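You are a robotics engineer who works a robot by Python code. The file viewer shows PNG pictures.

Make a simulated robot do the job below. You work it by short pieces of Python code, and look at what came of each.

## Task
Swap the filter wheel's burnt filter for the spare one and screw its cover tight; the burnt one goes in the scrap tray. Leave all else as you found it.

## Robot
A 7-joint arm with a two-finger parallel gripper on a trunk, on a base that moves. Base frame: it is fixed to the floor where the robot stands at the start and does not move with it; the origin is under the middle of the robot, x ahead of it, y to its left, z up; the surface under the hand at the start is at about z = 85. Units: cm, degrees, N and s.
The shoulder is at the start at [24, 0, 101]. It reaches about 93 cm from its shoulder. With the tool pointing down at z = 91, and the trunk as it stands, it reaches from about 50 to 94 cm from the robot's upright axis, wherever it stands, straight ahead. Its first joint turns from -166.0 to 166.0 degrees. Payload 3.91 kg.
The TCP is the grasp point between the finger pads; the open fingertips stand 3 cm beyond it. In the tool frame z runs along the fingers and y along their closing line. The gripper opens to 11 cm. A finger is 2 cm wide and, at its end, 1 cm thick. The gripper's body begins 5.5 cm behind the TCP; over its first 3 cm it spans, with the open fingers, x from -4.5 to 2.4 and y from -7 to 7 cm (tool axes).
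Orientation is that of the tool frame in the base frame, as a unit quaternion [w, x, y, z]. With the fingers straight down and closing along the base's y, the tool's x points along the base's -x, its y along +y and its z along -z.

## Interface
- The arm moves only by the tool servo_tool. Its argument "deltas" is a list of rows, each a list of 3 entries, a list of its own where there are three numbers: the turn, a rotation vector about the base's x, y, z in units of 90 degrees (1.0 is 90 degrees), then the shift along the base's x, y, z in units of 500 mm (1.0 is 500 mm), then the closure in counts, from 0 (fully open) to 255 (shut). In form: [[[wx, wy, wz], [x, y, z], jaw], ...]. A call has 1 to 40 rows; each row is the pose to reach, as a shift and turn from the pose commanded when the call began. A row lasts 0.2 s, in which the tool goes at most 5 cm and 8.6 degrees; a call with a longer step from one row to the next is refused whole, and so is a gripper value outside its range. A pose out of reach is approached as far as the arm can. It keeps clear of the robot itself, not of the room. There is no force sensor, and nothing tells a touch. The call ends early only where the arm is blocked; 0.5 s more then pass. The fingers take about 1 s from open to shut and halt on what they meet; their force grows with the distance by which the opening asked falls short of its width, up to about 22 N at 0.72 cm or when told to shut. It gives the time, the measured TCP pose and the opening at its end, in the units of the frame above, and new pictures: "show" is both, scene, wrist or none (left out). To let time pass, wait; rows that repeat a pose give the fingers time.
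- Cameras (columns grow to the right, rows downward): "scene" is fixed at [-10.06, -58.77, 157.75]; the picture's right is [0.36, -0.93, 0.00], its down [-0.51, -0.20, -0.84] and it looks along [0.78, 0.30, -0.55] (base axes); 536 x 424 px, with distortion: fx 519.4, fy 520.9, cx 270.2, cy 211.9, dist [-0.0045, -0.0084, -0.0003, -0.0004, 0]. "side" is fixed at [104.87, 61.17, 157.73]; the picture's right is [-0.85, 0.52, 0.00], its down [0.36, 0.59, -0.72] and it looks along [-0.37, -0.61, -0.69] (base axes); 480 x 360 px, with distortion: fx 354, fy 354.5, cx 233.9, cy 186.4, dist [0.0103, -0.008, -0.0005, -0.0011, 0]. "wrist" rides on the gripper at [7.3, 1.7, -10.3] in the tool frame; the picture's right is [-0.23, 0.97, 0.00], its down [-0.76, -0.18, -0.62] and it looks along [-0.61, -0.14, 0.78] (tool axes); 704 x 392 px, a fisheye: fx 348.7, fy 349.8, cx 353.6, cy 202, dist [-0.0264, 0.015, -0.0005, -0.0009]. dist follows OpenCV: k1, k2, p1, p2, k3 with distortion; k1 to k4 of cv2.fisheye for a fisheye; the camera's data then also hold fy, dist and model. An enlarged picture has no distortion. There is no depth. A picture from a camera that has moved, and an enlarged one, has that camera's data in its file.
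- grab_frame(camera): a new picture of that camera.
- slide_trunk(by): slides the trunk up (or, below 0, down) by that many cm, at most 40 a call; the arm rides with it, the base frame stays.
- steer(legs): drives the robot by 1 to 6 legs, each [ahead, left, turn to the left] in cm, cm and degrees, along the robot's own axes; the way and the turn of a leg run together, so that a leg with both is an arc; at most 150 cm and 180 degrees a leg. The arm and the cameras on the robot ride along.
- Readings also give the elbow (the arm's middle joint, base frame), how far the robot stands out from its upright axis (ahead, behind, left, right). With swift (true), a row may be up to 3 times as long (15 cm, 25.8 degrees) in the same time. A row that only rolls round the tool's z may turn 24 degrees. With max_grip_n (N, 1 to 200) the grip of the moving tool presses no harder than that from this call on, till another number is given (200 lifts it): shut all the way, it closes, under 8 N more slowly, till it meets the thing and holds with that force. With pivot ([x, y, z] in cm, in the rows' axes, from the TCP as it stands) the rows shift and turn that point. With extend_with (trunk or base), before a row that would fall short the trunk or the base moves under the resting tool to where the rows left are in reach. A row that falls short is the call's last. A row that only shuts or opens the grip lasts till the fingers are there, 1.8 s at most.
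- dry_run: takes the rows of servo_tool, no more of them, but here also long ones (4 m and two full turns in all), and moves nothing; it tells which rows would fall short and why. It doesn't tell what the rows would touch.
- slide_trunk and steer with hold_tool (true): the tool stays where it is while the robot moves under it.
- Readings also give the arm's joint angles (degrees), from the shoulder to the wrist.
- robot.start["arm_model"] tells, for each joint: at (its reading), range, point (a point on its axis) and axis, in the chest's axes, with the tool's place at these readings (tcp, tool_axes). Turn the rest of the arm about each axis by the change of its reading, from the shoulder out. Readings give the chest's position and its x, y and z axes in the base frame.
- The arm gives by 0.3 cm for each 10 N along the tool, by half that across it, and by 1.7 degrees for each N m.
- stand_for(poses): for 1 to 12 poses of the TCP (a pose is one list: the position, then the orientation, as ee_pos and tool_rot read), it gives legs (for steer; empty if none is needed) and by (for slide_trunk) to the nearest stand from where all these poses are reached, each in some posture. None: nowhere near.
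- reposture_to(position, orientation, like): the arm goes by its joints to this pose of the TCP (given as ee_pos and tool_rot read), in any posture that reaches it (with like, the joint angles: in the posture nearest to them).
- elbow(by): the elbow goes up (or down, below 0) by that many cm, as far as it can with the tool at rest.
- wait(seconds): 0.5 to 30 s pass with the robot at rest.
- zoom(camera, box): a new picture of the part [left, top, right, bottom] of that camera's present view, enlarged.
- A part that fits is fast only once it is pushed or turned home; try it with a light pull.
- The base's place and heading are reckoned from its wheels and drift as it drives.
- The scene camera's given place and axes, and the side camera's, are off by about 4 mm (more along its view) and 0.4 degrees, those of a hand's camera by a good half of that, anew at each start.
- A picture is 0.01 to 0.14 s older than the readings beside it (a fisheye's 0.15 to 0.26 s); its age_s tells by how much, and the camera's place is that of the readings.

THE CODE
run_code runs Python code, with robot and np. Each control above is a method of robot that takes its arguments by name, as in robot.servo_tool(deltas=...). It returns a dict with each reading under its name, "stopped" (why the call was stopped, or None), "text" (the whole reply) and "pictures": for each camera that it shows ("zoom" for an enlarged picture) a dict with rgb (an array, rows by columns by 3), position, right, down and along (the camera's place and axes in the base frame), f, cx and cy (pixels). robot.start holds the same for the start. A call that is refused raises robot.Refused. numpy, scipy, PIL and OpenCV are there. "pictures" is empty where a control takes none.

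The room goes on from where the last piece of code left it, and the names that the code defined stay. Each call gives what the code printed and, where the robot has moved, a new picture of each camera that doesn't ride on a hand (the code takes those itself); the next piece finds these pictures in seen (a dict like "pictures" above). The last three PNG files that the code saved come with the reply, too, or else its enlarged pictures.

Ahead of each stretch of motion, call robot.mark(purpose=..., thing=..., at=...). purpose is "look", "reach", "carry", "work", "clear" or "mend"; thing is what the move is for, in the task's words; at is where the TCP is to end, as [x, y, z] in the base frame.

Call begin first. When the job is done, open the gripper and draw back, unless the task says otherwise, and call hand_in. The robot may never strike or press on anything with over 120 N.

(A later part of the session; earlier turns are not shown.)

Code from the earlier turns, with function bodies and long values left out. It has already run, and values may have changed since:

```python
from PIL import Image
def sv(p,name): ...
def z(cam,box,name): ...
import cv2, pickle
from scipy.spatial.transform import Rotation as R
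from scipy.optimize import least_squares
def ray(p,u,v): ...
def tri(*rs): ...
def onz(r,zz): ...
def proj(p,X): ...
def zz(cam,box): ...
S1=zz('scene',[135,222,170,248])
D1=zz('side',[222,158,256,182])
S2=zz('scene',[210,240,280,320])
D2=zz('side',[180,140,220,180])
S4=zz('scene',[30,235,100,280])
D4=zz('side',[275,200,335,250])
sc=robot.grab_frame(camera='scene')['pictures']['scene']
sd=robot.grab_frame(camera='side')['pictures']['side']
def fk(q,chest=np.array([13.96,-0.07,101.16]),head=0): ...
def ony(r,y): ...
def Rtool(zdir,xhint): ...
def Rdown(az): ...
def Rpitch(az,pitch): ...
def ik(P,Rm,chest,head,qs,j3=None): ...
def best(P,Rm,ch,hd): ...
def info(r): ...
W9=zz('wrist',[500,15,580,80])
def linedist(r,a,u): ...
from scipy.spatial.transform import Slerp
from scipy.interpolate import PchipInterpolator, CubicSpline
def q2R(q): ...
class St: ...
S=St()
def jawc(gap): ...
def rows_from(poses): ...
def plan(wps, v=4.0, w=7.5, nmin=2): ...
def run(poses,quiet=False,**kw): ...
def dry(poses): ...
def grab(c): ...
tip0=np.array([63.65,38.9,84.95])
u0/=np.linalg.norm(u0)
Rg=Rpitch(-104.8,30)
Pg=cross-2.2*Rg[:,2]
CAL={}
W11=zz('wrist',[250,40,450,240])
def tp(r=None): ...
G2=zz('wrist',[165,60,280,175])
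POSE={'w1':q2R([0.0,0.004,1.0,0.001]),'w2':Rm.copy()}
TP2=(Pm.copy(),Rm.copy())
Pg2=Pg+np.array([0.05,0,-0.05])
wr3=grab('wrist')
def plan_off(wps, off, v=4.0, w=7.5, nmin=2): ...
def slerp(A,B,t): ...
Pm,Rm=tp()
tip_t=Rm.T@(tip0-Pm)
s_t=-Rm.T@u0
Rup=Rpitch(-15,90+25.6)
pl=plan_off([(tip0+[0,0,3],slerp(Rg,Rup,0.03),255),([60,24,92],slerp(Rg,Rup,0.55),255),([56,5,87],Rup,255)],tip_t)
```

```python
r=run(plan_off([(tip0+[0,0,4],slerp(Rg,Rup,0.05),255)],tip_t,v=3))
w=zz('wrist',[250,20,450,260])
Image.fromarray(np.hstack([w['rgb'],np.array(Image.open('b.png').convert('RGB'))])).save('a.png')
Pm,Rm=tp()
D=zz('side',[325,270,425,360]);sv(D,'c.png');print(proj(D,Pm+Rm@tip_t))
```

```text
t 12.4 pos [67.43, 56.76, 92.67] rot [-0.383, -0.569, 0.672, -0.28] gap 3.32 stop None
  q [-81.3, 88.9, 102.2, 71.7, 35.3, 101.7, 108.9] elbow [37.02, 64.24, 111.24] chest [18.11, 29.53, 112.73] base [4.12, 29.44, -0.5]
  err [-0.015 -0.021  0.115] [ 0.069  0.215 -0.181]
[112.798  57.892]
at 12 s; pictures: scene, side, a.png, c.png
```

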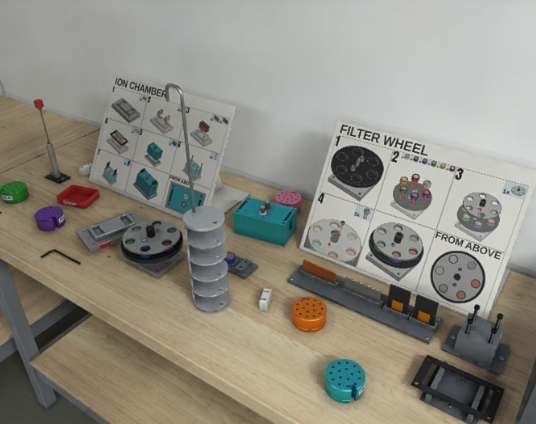

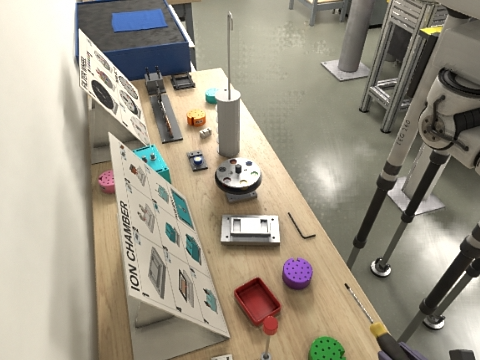

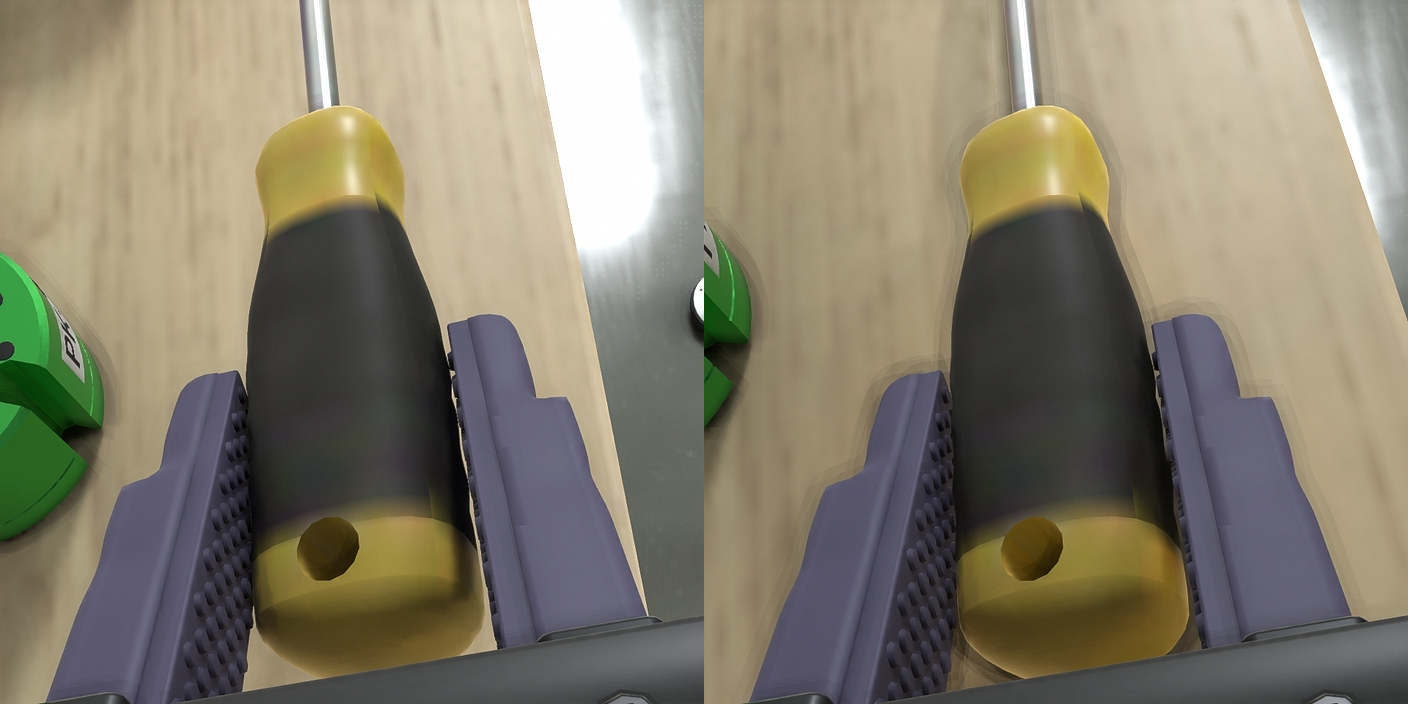

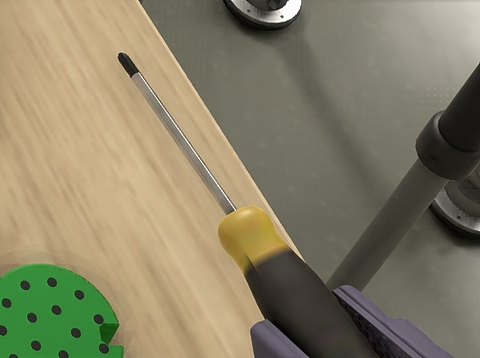

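```python
r=run(plan_off([([60,24,92],slerp(Rg,Rup,0.55),255),([56,5,87],Rup,255)],tip_t))
Pm,Rm=tp()
def box(cam,X,h):
    p={'scene':sc,'side':sd}[cam];c=proj(p,X);a=p['rgb'].shape[1]/p['rgb'].shape[0]
    b=[c[0]-h*a,c[1]-h,c[0]+h*a,c[1]+h];H,Wd=p['rgb'].shape[:2]
    dx=max(0,-b[0])-max(0,b[2]-Wd);dy=max(0,-b[1])-max(0,b[3]-H)
    return [int(round(b[0]+dx)),int(round(b[1]+dy)),int(round(b[2]+dx)),int(round(b[3]+dy))]
def look(cam,X,h): return zz(cam,box(cam,X,h))
A=look('scene',[57,5,98],62);B=look('side',[57,5,98],45)
def up(p,k=2): return np.array(Image.fromarray(p['rgb']).resize((p['rgb'].shape[1]*k,p['rgb'].shape[0]*k),Image.BICUBIC))
Image.fromarray(up(A)).save('a.png');Image.fromarray(up(B)).save('b.png');sv(grab('wrist'),'c.png')
```

```text
t 16.8 pos [56.81, 4.61, 105.71] rot [-0.029, 0.967, -0.128, -0.218] gap 3.32 stop None
  q [-21.6, 110.6, 87.5, 109.3, 45.5, 93.3, -72.5] elbow [60.64, 37.95, 125.84] chest [18.0, 29.34, 113.03] base [4.12, 29.44, -0.5]
  err [-0.266 -0.17   0.111] [-0.034 -0.187 -0.084]
at 17 s; pictures: scene, side, a.png, b.png, c.png
```

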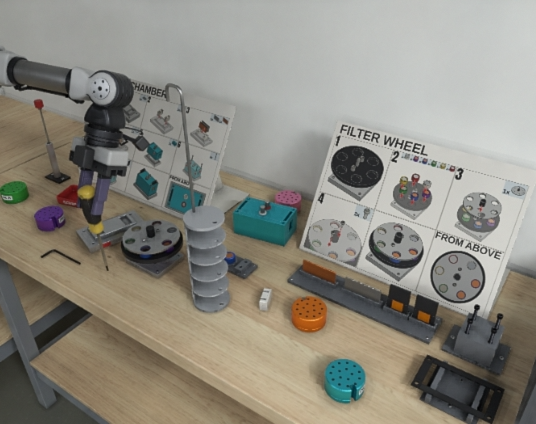

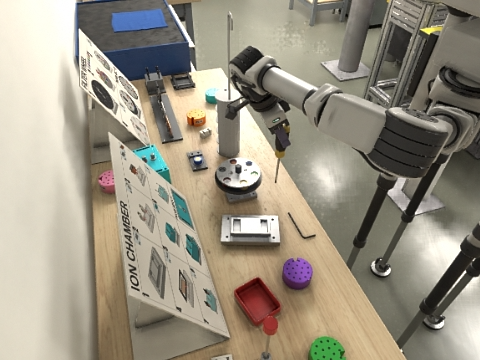

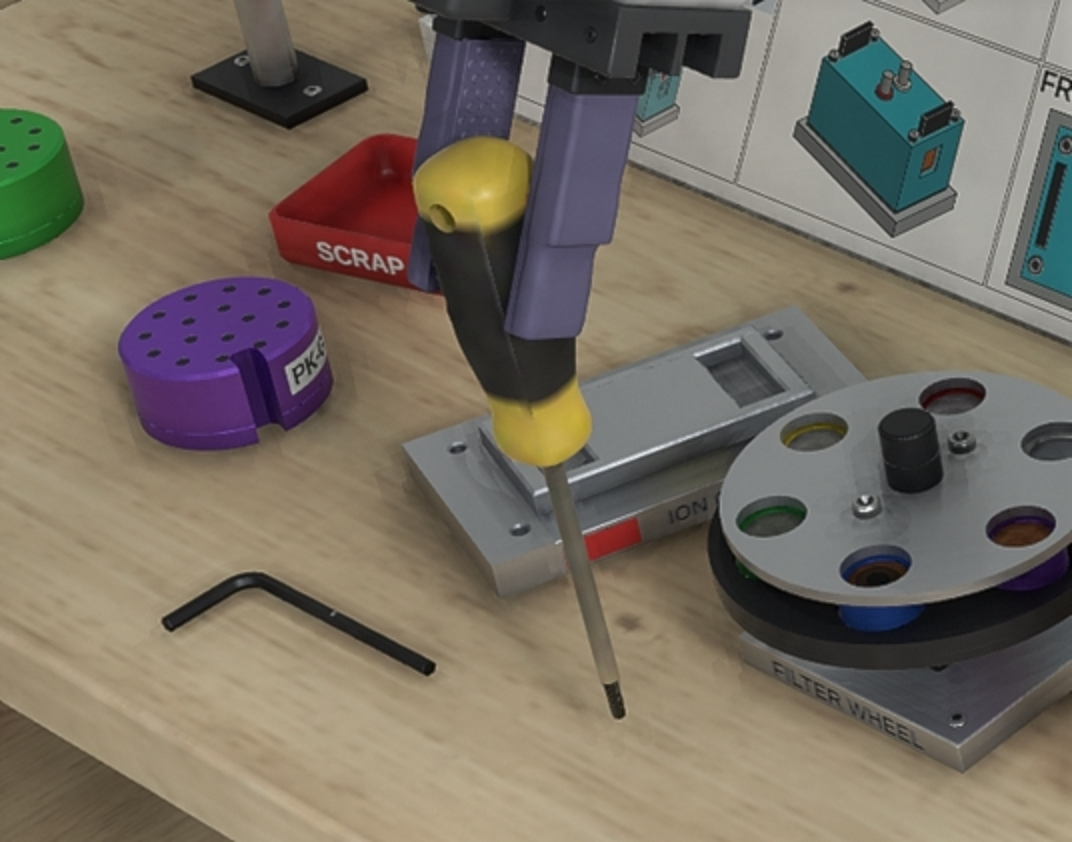

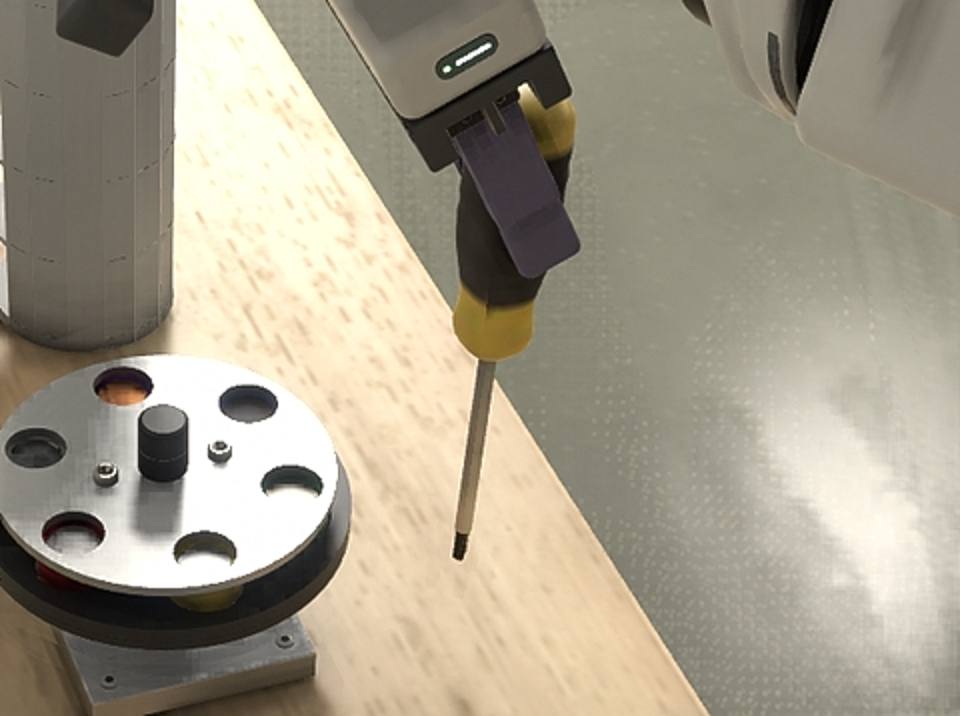

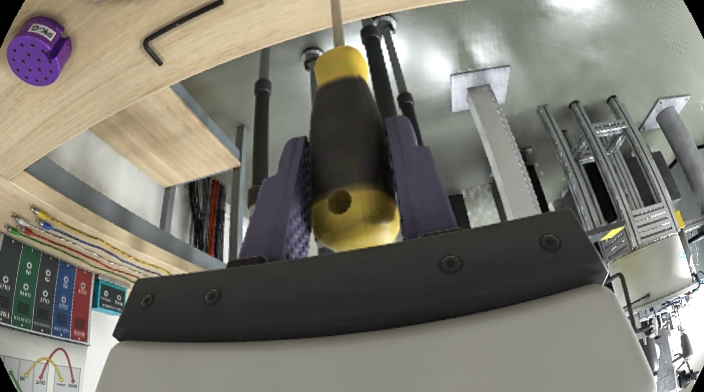

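```python
POSE['w4']=Rm.copy();TP4=(Pm.copy(),Rm.copy())
CAL['w4_puck']=zz('wrist',[0,10,80,90]);CAL['s_puck']=look('scene',[69.2,29.9,87],18);CAL['d_puck']=look('side',[69.2,29.9,87],18)
def dots(p,thr=None,amin=20,amax=2500):
    g=p['rgb'].astype(float);m=g.max(2)
    m=cv2.GaussianBlur(m,(0,0),1.0);bg=cv2.medianBlur(m.astype(np.uint8),61).astype(float)
    k=(m<bg*0.72).astype(np.uint8)
    n,l,st,c=cv2.connectedComponentsWithStats(k)
    return [c[i] for i in range(1,n) if amin<st[i,4]<amax and st[i,4]>0.6*st[i,2]*st[i,3]]
def mos(ps,name,h=700):
    ims=[cv2.resize(p if isinstance(p,np.ndarray) else p['rgb'],None,fx=h/(p if isinstance(p,np.ndarray) else p['rgb']).shape[0],fy=h/(p if isinstance(p,np.ndarray) else p['rgb']).shape[0],interpolation=cv2.INTER_CUBIC) for p in ps]
    Image.fromarray(np.hstack([i[:h] for i in ims])).save(name)
DOT={}
ims=[]
for k in ['w1_puck','w4_puck','s_puck','d_puck']:
    DOT[k]=dots(CAL[k]);im=CAL[k]['rgb'].copy()
    for i,c in enumerate(DOT[k]): cv2.putText(im,str(i),(int(c[0])+6,int(c[1])),0,0.5,(255,255,0),1)
    ims.append(im)
mos(ims[:2],'a.png');mos(ims[2:],'b.png',560)
```

```text
at 17 s; pictures: a.png, b.png
```

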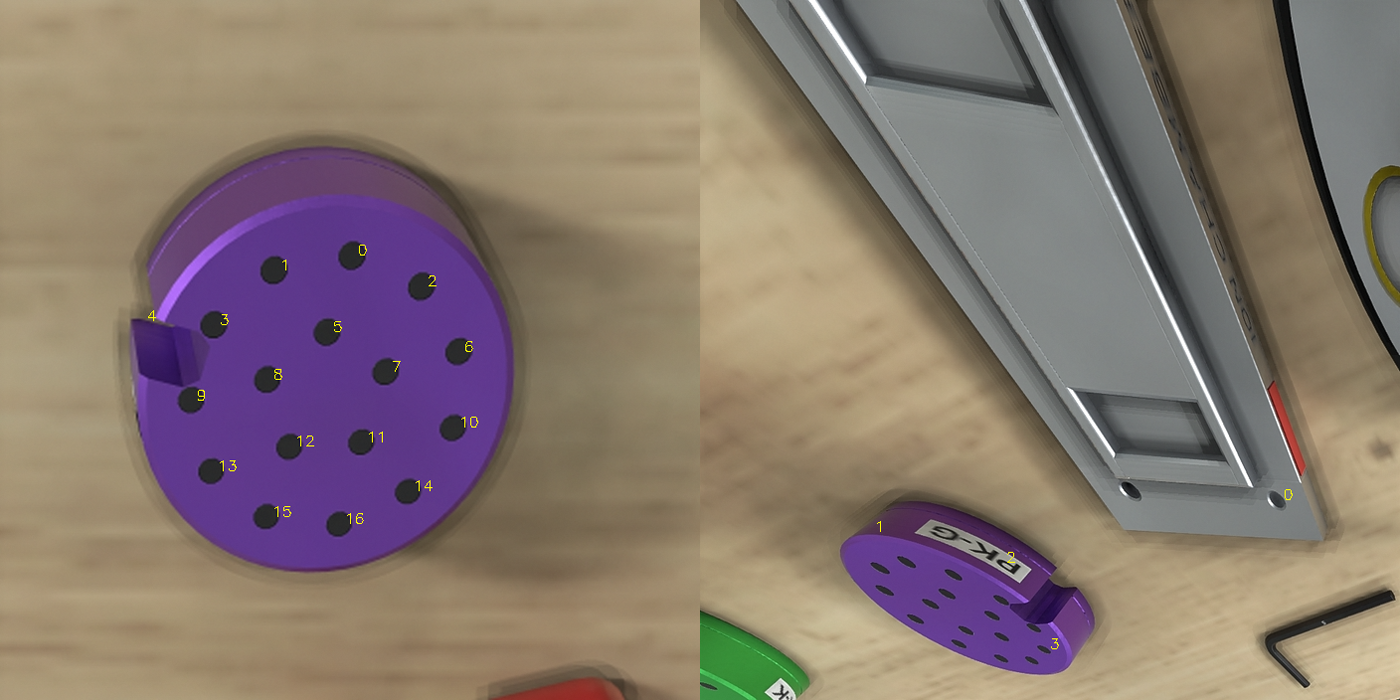

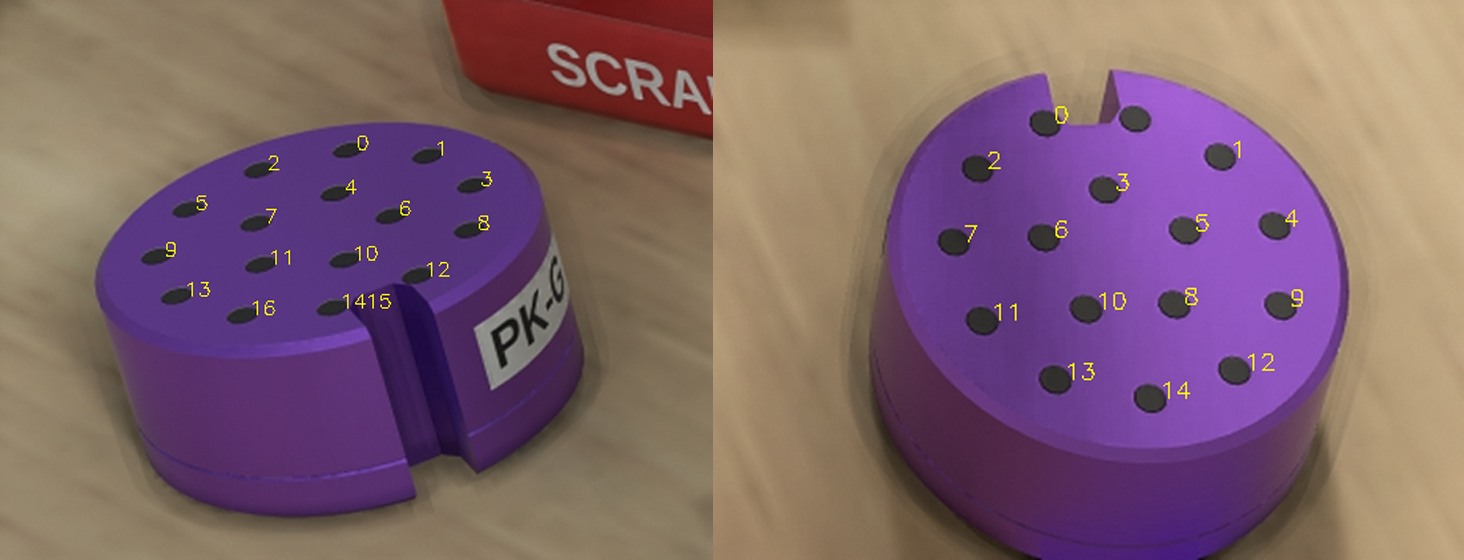

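```python
OBS=[]
def add(cam,pose,p,uv,name): OBS.append((cam,pose,ray(p,*uv),name))
ring={'w1_puck':[3,1,0,2,6,10,14,16,15,13,9],'s_puck':[14,16,13,9,5,2,0,1,3,8,12],'d_puck':[None,1,4,9,12,14,13,11,7,2,0]}
for k,(cam,pose) in {'w1_puck':('w','w1'),'s_puck':('s',None),'d_puck':('d',None)}.items():
    for i in (1,4,7,9): add(cam,pose,CAL[k],DOT[k][ring[k][i]],'pp%d'%i)
w4p=[(334,628),(344,650),(332,660),(300,658),(258,644),(215,619),(184,590),(180,568),(206,562),(253,575),(301,600)]
for i in (1,4,7,9): add('w','w4',CAL['w4_puck'],np.array(w4p[i])*704/700,'pp%d'%i)
def snap(p,uv):
    d=dots(p);c=min(d,key=lambda c:np.linalg.norm(c-uv));return c if np.linalg.norm(c-uv)<6 else np.array(uv,float)
g={'w2_green':[(462,194),(307,168),(373,429),(193,441)],'w1_green':[(327,290),(222,416),(495,356),(419,491)],'w3_green':[(470,217),(328,194),(368,448),(197,460)]}
for k,l in g.items():
    for i,uv in enumerate(l): add('w',k[:2],CAL[k],snap(CAL[k],uv),'gp%d'%i)
CAL['s_green']=look('scene',[75.6,47.5,87],16);CAL['d_green']=look('side',[75.6,47.5,87],18)
CAL['s_ion']=look('scene',[71,14,86],28);CAL['d_ion']=look('side',[71,14,86],26)
mos([CAL['s_green'],CAL['d_green']],'a.png',421);mos([CAL['s_ion'],CAL['d_ion']],'b.png',600);mos([CAL['w1_ion'],CAL['w1_wheel']],'c.png',704)
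```

```text
at 17 s; pictures: a.png, b.png, c.png
```

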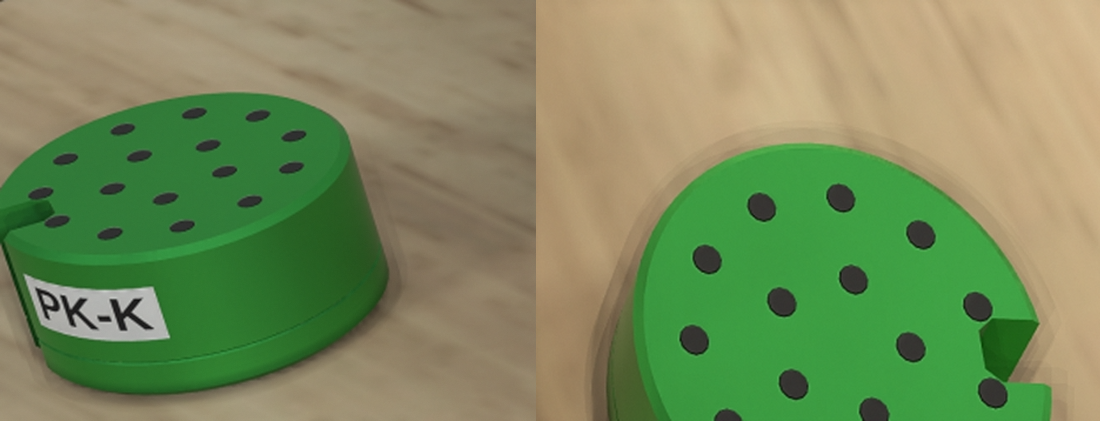

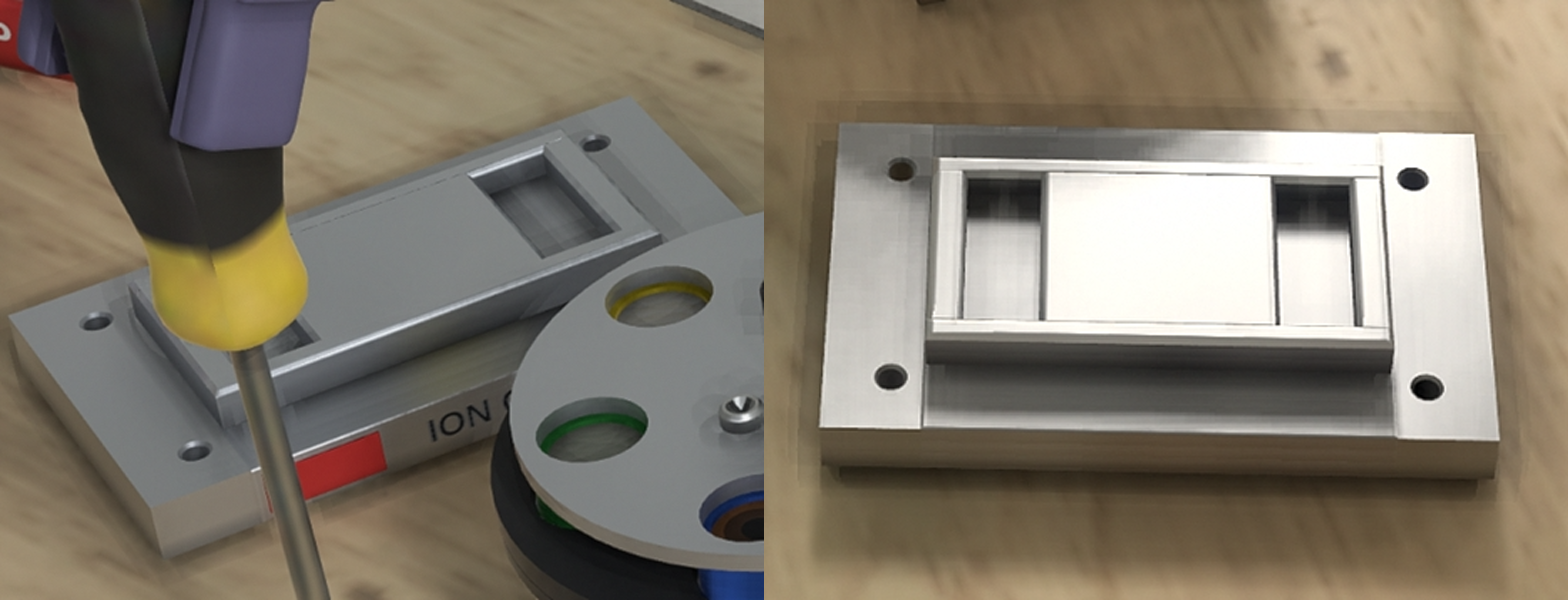

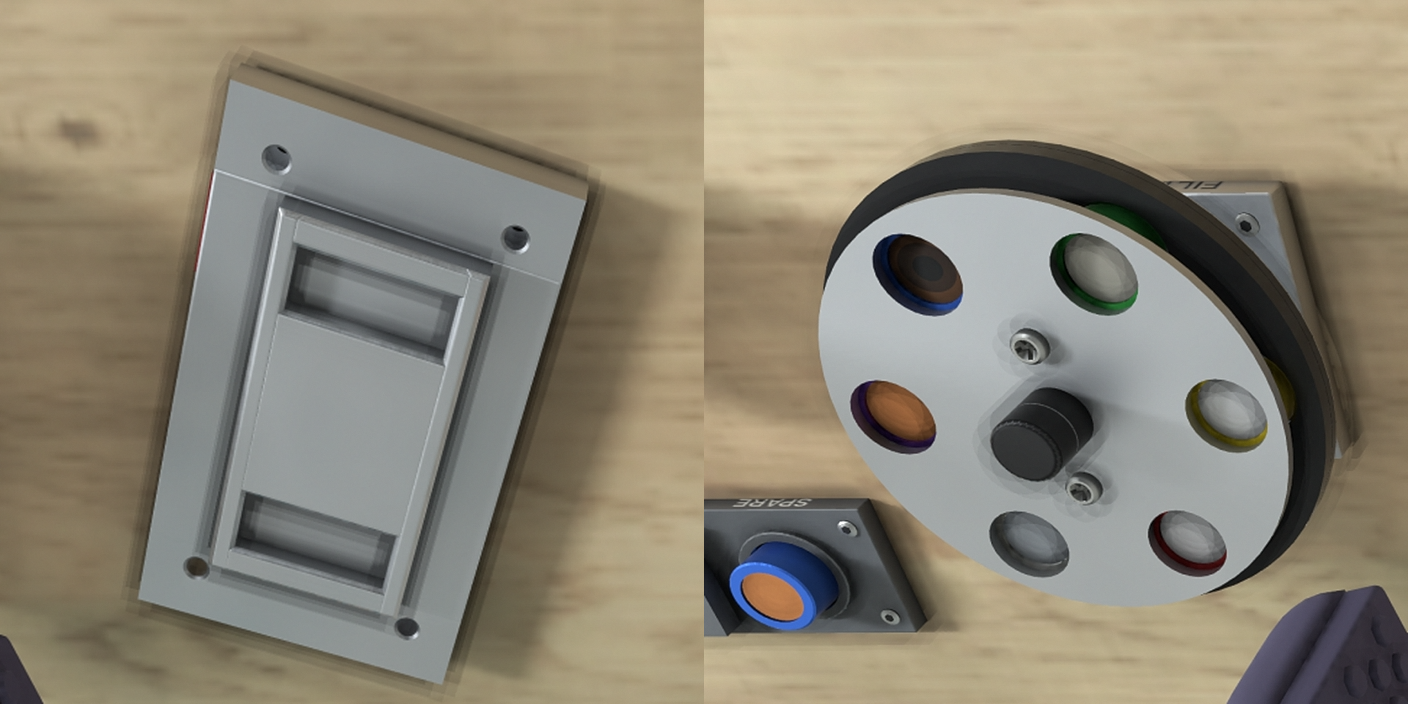

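```python
A1=look('scene',Pm+Rm@tip_t+[0,0,1],12);B1=look('side',Pm+Rm@tip_t+[0,0,1],10)
A2=look('scene',Pm+[0,0,-4],28);B2=look('side',Pm+[0,0,-4],22)
mos([A1,B1],'a.png',600);mos([A2,B2],'b.png',600)
Wt4=zz('wrist',[300,0,380,60]);sv(Wt4,'c.png')
```

```text
at 17 s; pictures: a.png, b.png, c.png
```

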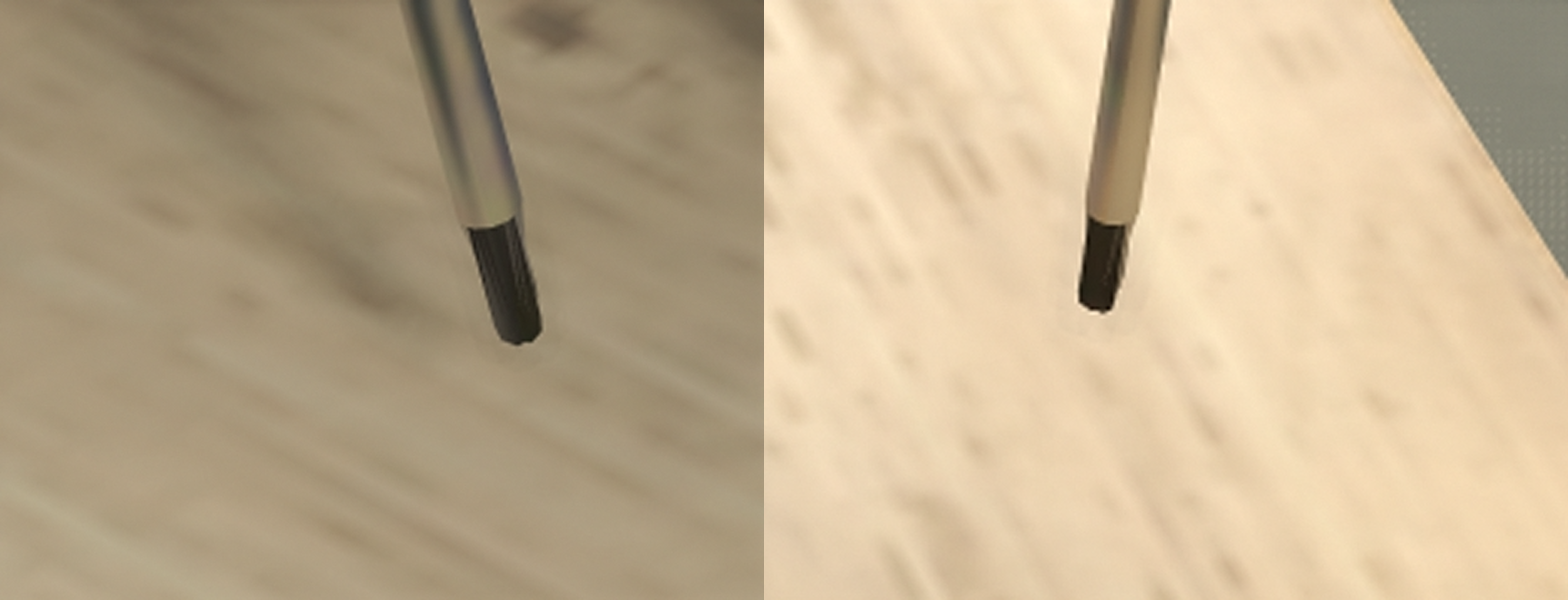

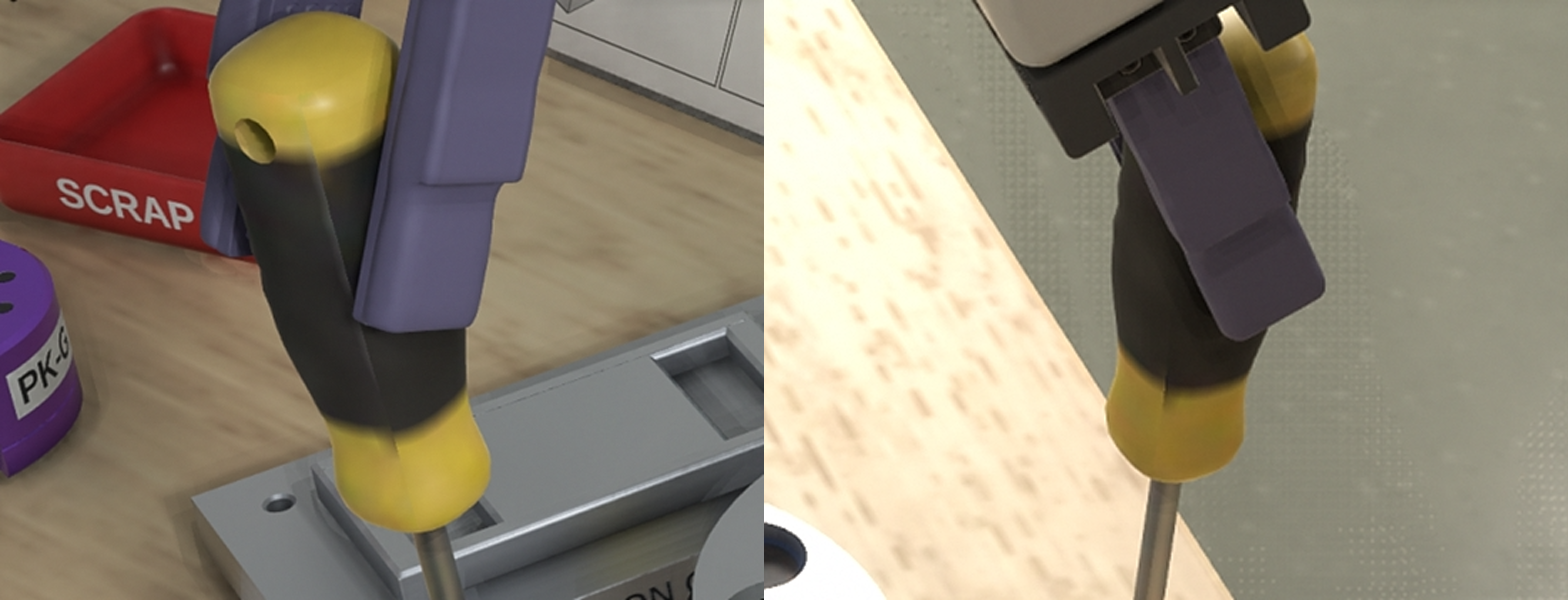

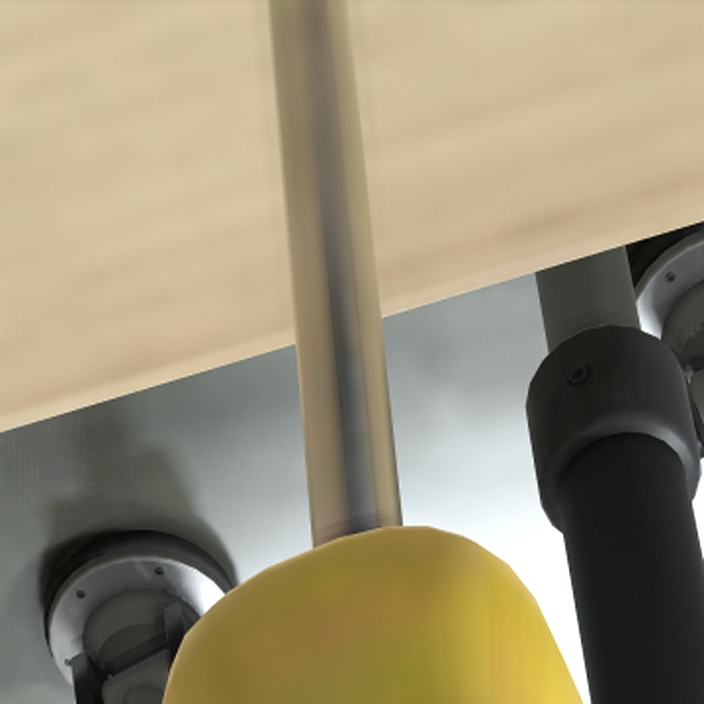

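```python
def mxy(ps,h,x,y):
    x0=0
    for p in ps:
        k=h/p['rgb'].shape[0];w_=int(round(p['rgb'].shape[1]*k))
        if x<x0+w_: return p,((x-x0+0.5)/k-0.5,(y+0.5)/k-0.5)
        x0+=w_
def addm(cam,pose,ps,h,x,y,name):
    p,uv=mxy(ps,h,x,y);add(cam,pose,p,uv,name)
ps=[CAL['s_green'],CAL['d_green']]
for n,a_,b_ in [('gp0',(109,234),(921,234)),('gp1',(250,202),(761,207)),('gp2',(65,159),None),('gp3',(194,113),None)]:
    p,uv=mxy(ps,421,*a_);add('s',None,p,snap(p,uv),n)
    if b_: p,uv=mxy(ps,421,*b_);add('d',None,p,snap(p,uv),n)
ps=[CAL['s_ion'],CAL['d_ion']]
for n,a_,b_,c_ in [('ih0',(194,451),(1412,179),(276,159)),('ih1',(96,321),(1427,387),(515,238)),('ih2',(596,143),(890,376),(407,628)),('ih3',None,(901,169),(196,567))]:
    if a_: addm('s',None,ps,600,*a_,n)
    addm('d',None,ps,600,*b_,n);add('w','w1',CAL['w1_ion'],c_,n)
add('w','w4',CAL['w4_puck'],np.array([576.5,499])*704/700,'ih0');add('w','w4',CAL['w4_puck'],np.array([430,490])*704/700,'ih1')
for n,a_,b_,c_ in [('s1',(138,267),(329,165),(1025-704,350)),('s2',(351,123),(128,208),(1080-704,492)),('knob',(228,93),(230,119),(1026-704,447))]:
    add('s',None,S1,a_,n);add('d',None,D1,b_,n);add('w','w1',CAL['w1_wheel'],c_,n)
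add('s',None,S2,(184,79),'spare');add('d',None,D2,(220,166),'spare');add('w','w1',CAL['w1_wheel'],(773-704,595),'spare')
# finger corners seen by the hand camera (tool frame rays)
def toolray(p,uv,TP):
    o,d=ray(p,*uv);return TP[1].T@(o-TP[0]),TP[1].T@d
FING=[(toolray(W11,(587,284),TP2),toolray(W11,(107,389),TP2))]
def corr(cam,pose,r,X=None):
    X=BAX if X is None else X
    o,d=r
    if cam=='w':
        Rt=POSE[pose] if isinstance(pose,str) else pose
        return o+Rt@X[0:3],Rt@R.from_rotvec(X[3:6]).apply(Rt.T@d)
    k=6 if cam=='s' else 12
    return o+X[k:k+3],R.from_rotvec(X[k+3:k+6]).apply(d)
def solve():
    global BAX,PTS
    names=sorted({o[3] for o in OBS});poses_=sorted({o[1] for o in OBS if o[1]})
    x0=np.concatenate([np.zeros(18+6*len(poses_))]+[tri(*[o[2] for o in OBS if o[3]==n])[0] for n in names]);k0=18+6*len(poses_)
    def f(x):
        e=list(x[0:3]/0.25)+list(x[3:6]/0.0045)
        for k in (6,12): e+=list(x[k:k+3]/0.55)+list(x[k+3:k+6]/0.008)
        for i in range(len(poses_)): e+=list(x[18+6*i:21+6*i]/0.04)+list(x[21+6*i:24+6*i]/0.001)
        for cam,pose,r,n in OBS:
            o,d=corr(cam,pose,r,x)
            if pose:
                i=poses_.index(pose);o=o+x[18+6*i:21+6*i];d=d+np.cross(x[21+6*i:24+6*i],d)
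            i=names.index(n);v=x[k0+3*i:k0+3*i+3]-o
            e+=list((v-d*(v@d))/0.025)
        for ra,rb in FING:
            pts=[]
            for r_ in (ra,rb):
                o,d=corr('w',np.eye(3),r_,x);pts.append(o+d*(3-o[2])/d[2])
            e+=[(pts[0][1]+pts[1][1])/0.08,(pts[0][0]-pts[1][0])/0.08,((pts[0][0]+pts[1][0])/2-0.95)/0.15]
        return np.array(e)
    s=least_squares(f,x0,loss='soft_l1',f_scale=2);BAX=s.x[:18];PTS={n:s.x[k0+3*i:k0+3*i+3] for i,n in enumerate(names)}
    print('cost',s.cost,'n',len(OBS));print(BAX.reshape(3,6)*[1,1,1,57.3,57.3,57.3]);print(s.x[18:k0].reshape(-1,6)*[1,1,1,57.3,57.3,57.3])
solve()
for n,v in PTS.items(): print(n,v,tri(*[corr(*o[:3]) for o in OBS if o[3]==n])[1])
def cr(cam,p,uv,Rt=None): return corr(cam,Rt if Rt is not None else tp()[1],ray(p,*uv))
def tri2(ps,h,a_,b_):
    p,uv=mxy(ps,h,*a_);q_,uv2=mxy(ps,h,*b_);return tri(cr('s',p,uv),cr('d',q_,uv2))
tipw=tri2([A1,B1],600,(521,341),(1096,309));print('tip',tipw,Rm.T@(tipw[0]-Pm))
print('key',tri(cr('s',S4,(382,256)),cr('d',D4,(121,92))))
print('ion corner bottom',tri2([CAL['s_ion'],CAL['d_ion']],600,(18,368),(1494,476)))
```

```text
cost 28.113023416901775 n 59
[[ 0.226  0.209 -0.386 -0.276 -0.259  0.217]
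 [-0.516  0.28  -0.084  0.518  0.234 -0.574]
 [-0.17  -0.03   0.202  0.149 -0.176  0.098]]
[[-0.009 -0.039  0.039 -0.025 -0.011  0.017]
 [-0.018  0.017 -0.036  0.032  0.018 -0.006]
 [ 0.003 -0.021  0.012 -0.013 -0.003 -0.003]
 [ 0.029  0.042 -0.016 -0.014 -0.014 -0.068]]
gp0 [73.609 47.356 88.257] [0.05, 0.03, 0.04, 0.01, 0.02]
gp1 [75.557 45.646 88.263] [0.06, 0.04, 0.03, 0.02, 0.01]
gp2 [75.601 50.401 88.255] [0.06, 0.02, 0.04, 0.0]
gp3 [77.956 49.305 88.261] [0.06, 0.04, 0.03, 0.01]
ih0 [64.499 14.243 86.441] [0.04, 0.03, 0.05, 0.07]
ih1 [67.732 19.295 86.468] [0.03, 0.03, 0.06, 0.05]
ih2 [77.657 12.906 86.461] [0.03, 0.03, 0.05]
ih3 [74.399  7.87  86.451] [0.03, 0.03]
knob [65.443 -1.434 93.958] [0.05, 0.06, 0.1]
pp1 [66.864 29.98  88.218] [0.05, 0.04, 0.03, 0.07]
pp4 [69.009 32.901 88.233] [0.04, 0.04, 0.03, 0.05]
pp7 [71.597 30.364 88.211] [0.05, 0.03, 0.02, 0.05]
pp9 [70.068 28.276 88.211] [0.05, 0.03, 0.02, 0.05]
s1 [63.443 -0.964 92.236] [0.02, 0.02, 0.03]
s2 [67.514 -1.94  92.237] [0.01, 0.02, 0.03]
spare [ 70.287 -17.508  87.225] [0.02, 0.04, 0.06]
tip (array([56.377,  4.262, 87.418]), [0.02, 0.02]) [ 7.553  0.454 16.663]
key (array([58.59 , 13.718, 85.083]), [0.01, 0.01])
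ion corner bottom (array([67.169, 21.268, 85.108]), [0.04, 0.04])
at 17 s; pictures: none, as the robot has not moved
```

```python
def line2(rs,rd):
    ns=np.cross(rs[0][1],rs[1][1]);nd=np.cross(rd[0][1],rd[1][1]);u=np.cross(ns,nd);u/=np.linalg.norm(u)
    if u[2]>0:u=-u
    return u
def crm(cam,ps,h,x,y):
    p,uv=mxy(ps,h,x,y);return cr(cam,p,uv)
u=line2([crm('s',[A1,B1],600,491,222),crm('s',[A2,B2],600,433,540)],[crm('d',[A1,B1],600,1110,215),crm('d',[A2,B2],600,1163,490)])
ut=Rm.T@u;tt=Rm.T@(tipw[0]-Pm);print(u,ut,np.degrees(np.arctan2(ut[0],ut[2])))
for s_ in (15,16,17,18,20): print(s_,tt-s_*ut)
def cproj(cam,p,X,Rt=None):
    # project a point through the corrected camera
    if cam=='w':
        Rt=tp()[1] if Rt is None else Rt;o=np.array(p['position'])+Rt@BAX[0:3];Q=Rt@R.from_rotvec(BAX[3:6]).as_matrix()@Rt.T
    else:
        k=6 if cam=='s' else 12;o=np.array(p['position'])+BAX[k:k+3];Q=R.from_rotvec(BAX[k+3:k+6]).as_matrix()
    return proj(p,np.array(p['position'])+Q.T@(np.array(X)-o))
def draw(cam,p,pts,k=2,Rt=None):
    im=up(p,k).copy()
    for X in pts:
        c=(cproj(cam,p,X,Rt)+0.5)*k-0.5;cv2.drawMarker(im,(int(round(c[0])),int(round(c[1]))),(0,255,0),cv2.MARKER_CROSS,10,1)
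    return im
pts=[Pm+Rm@np.array([x,y,3]) for x in(-1,1) for y in(-2.66,-1.66,1.66,2.66)]+[tipw[0]-s_*u for s_ in (10,15,20.7)]
mos([draw('s',A2,pts),draw('d',B2,pts)],'a.png',700)
Image.fromarray(draw('w',Wt4,[tipw[0]-s_*u for s_ in range(0,12)],1)).save('b.png')
```

```text
[ 0.044  0.016 -0.999] [ 0.463 -0.027  0.886] 27.583825901389627
15 [0.61  0.858 3.373]
16 [0.147 0.885 2.487]
17 [-0.316  0.912  1.601]
18 [-0.779  0.939  0.715]
20 [-1.705  0.993 -1.057]
at 17 s; pictures: a.png, b.png
```

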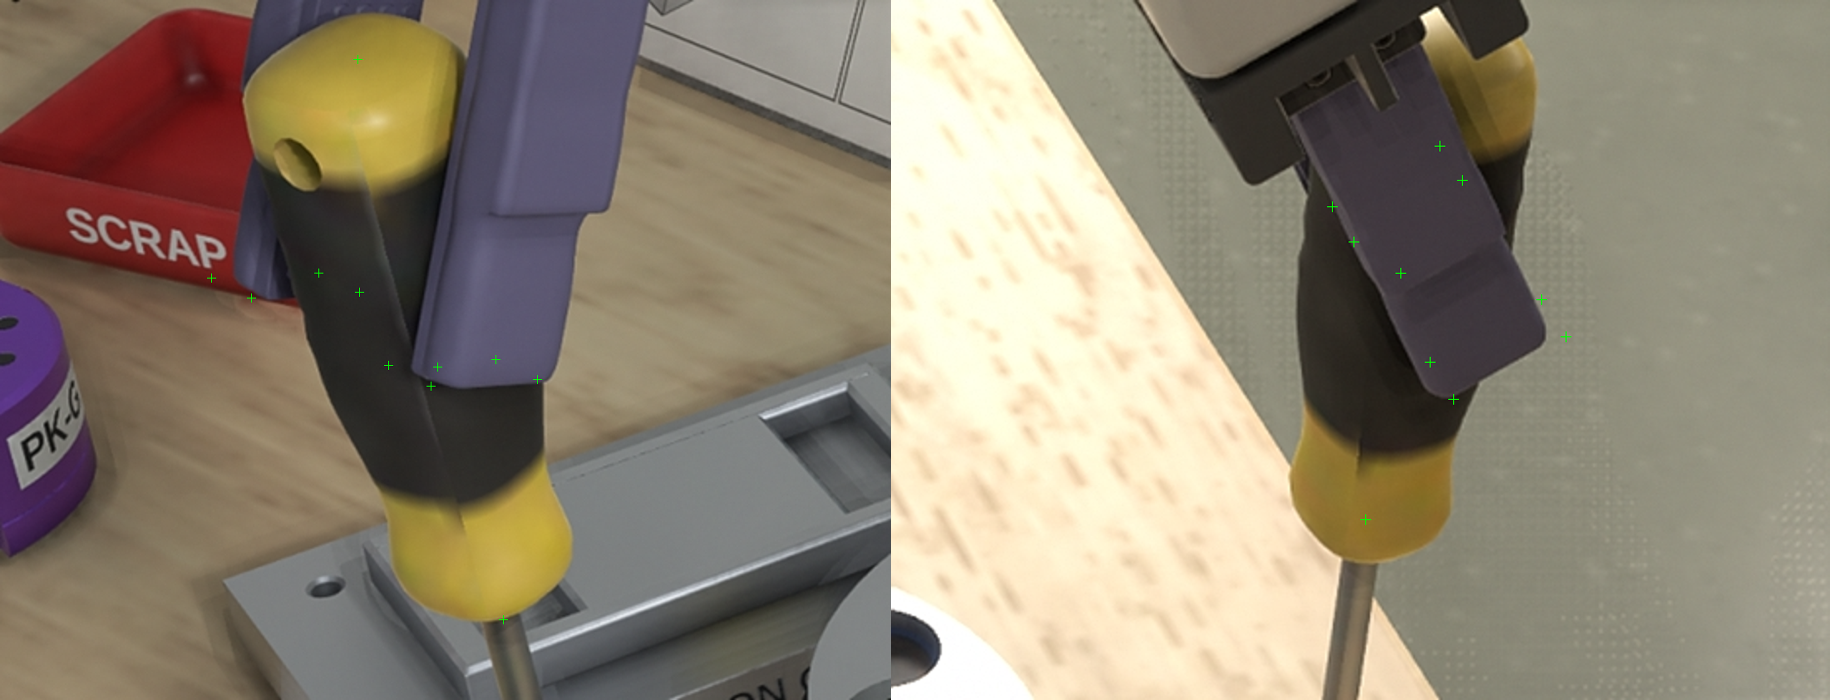

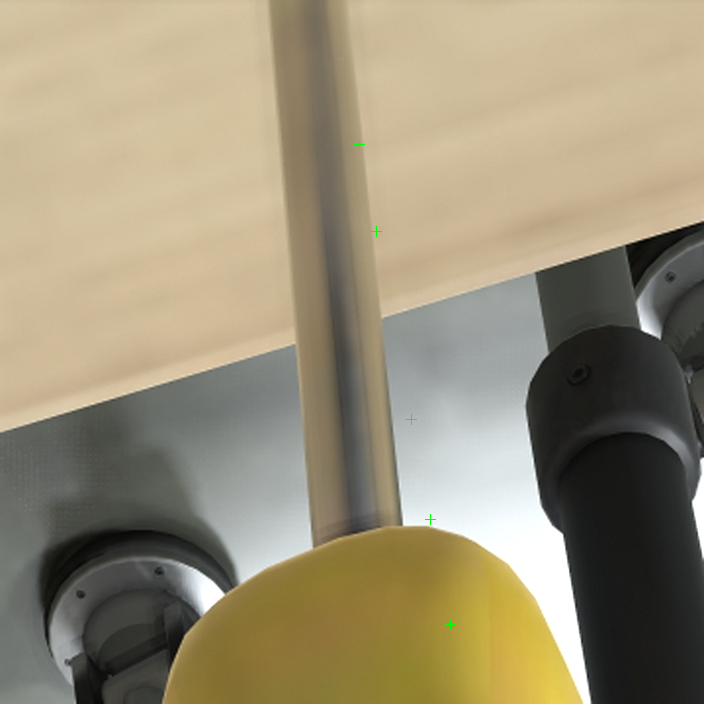

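```python
tip_t=np.array([7.3,0.1,16.8]);C_t=np.array([-0.3,0,1.5])
tc=S.P+S.R@tip_t;Cw=S.P+S.R@C_t;print(tc,Cw)
robot.mark(purpose='work',thing='screwdriver',at=[56.5,4.6,102.4])
C1=Cw+[0,0,-2.65];L=np.linalg.norm(tip_t-C_t)
C2=np.array([tc[0],tc[1],tc[2]-2.65+L-1.3])
pl=plan_off([(C1,S.R,255)],C_t,v=1.2)
for t in np.linspace(0,1,11)[1:]:
    Rm_=slerp(Rup,Rdown(-15),t);pl.append((C1+(C2-C1)*t-Rm_@C_t,Rm_,255))
r=run(pl,max_grip_n=5)
Pm,Rm=tp()
A=look('scene',[56,5,96],55);B=look('side',[56,5,96],40);mos([A,B],'a.png',700)
sv(grab('wrist'),'b.png')
```

```text
[56.398  4.858 87.294] [ 56.189   5.018 104.376]
t 20.1 pos [56.58, 4.66, 102.17] rot [0.003, 0.991, -0.132, -0.002] gap 3.4 stop None
  q [-25.8, 108.2, 82.6, 126.0, 70.8, 84.7, -85.9] elbow [60.21, 40.49, 124.78] chest [17.96, 29.37, 113.05] base [4.12, 29.44, -0.5]
  err [-0.108 -0.121  0.242] [-0.311  0.272 -0.174]
at 20 s; pictures: scene, side, a.png, b.png
```

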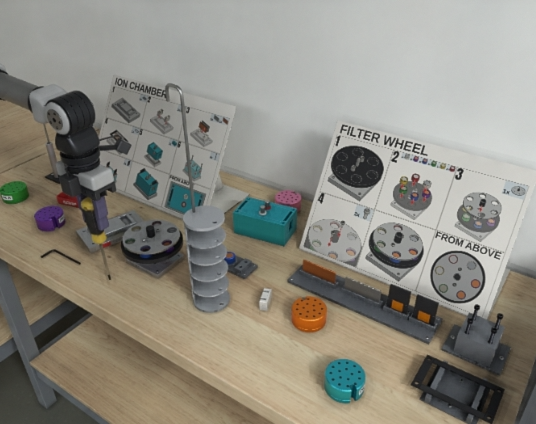

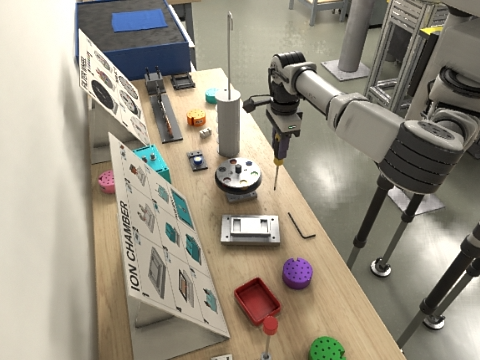

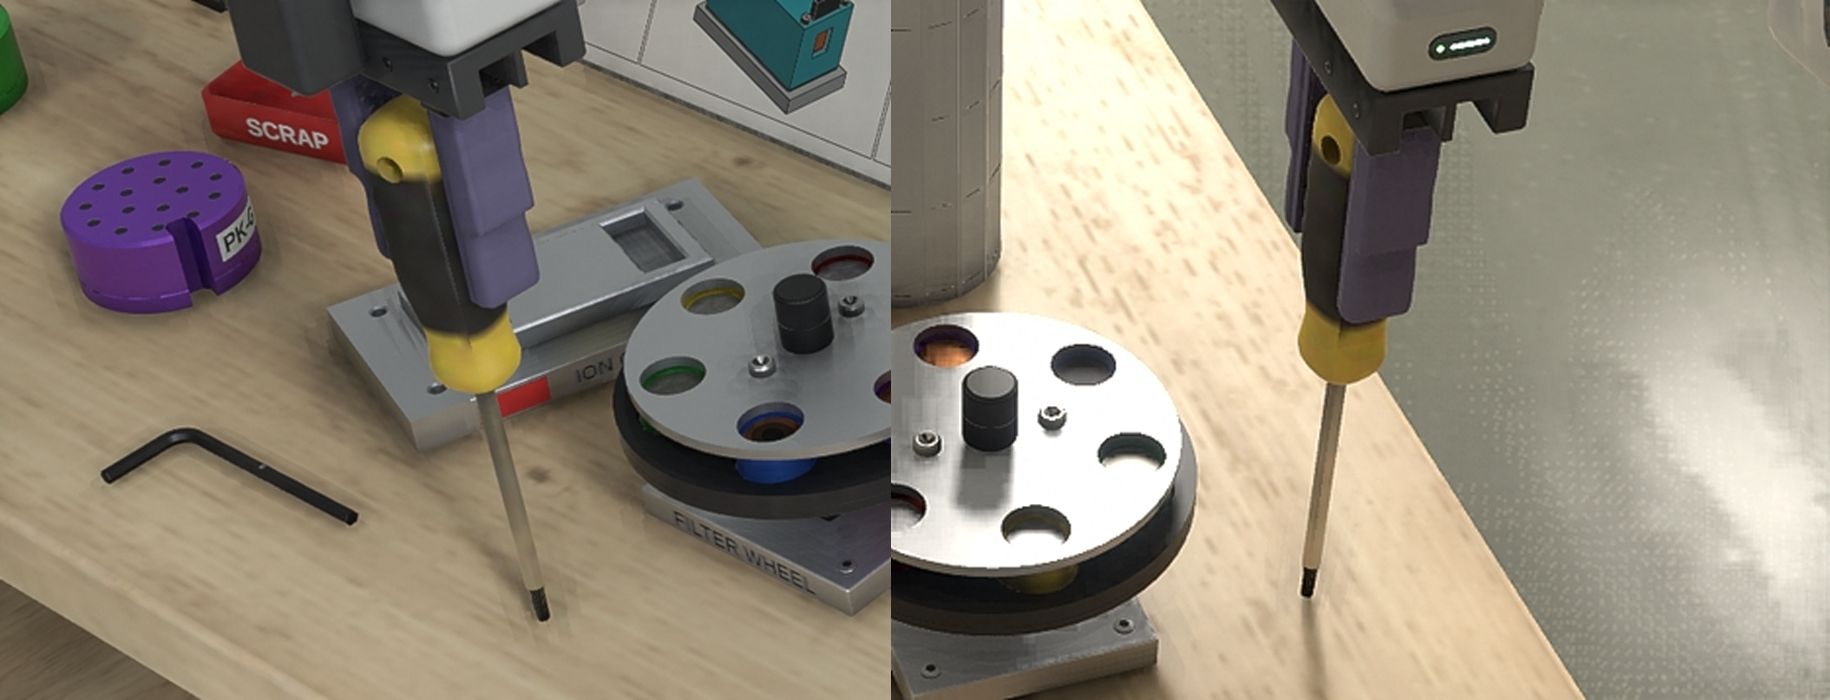

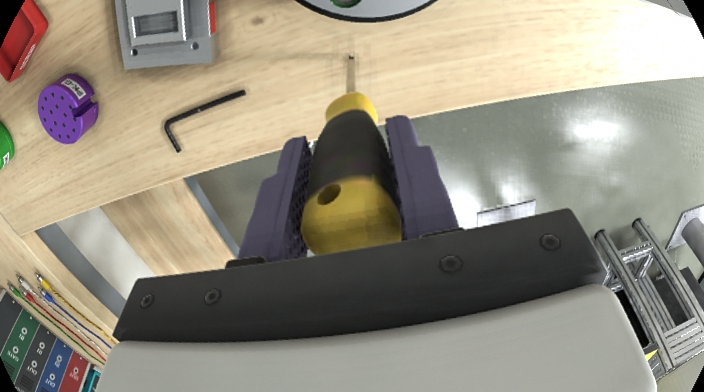

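```python
POSE['w5']=Rm.copy();TP5=(Pm.copy(),Rm.copy())
A1=look('scene',[56.4,4.3,85.6],9);B1=look('side',[56.4,4.3,85.6],7);A2=look('scene',Pm+[0,0,-3],30);B2=look('side',Pm+[0,0,-3],24)
Wt5=zz('wrist',[325,45,380,110]);CAL['w5_puck']=zz('wrist',[30,68,110,148]);CAL['w5_ion']=zz('wrist',[110,0,260,160])
mos([A1,B1],'a.png',600);mos([A2,B2],'b.png',600);mos([Wt5,CAL['w5_puck'],CAL['w5_ion']],'c.png',600)
```

```text
at 20 s; pictures: a.png, b.png, c.png
```

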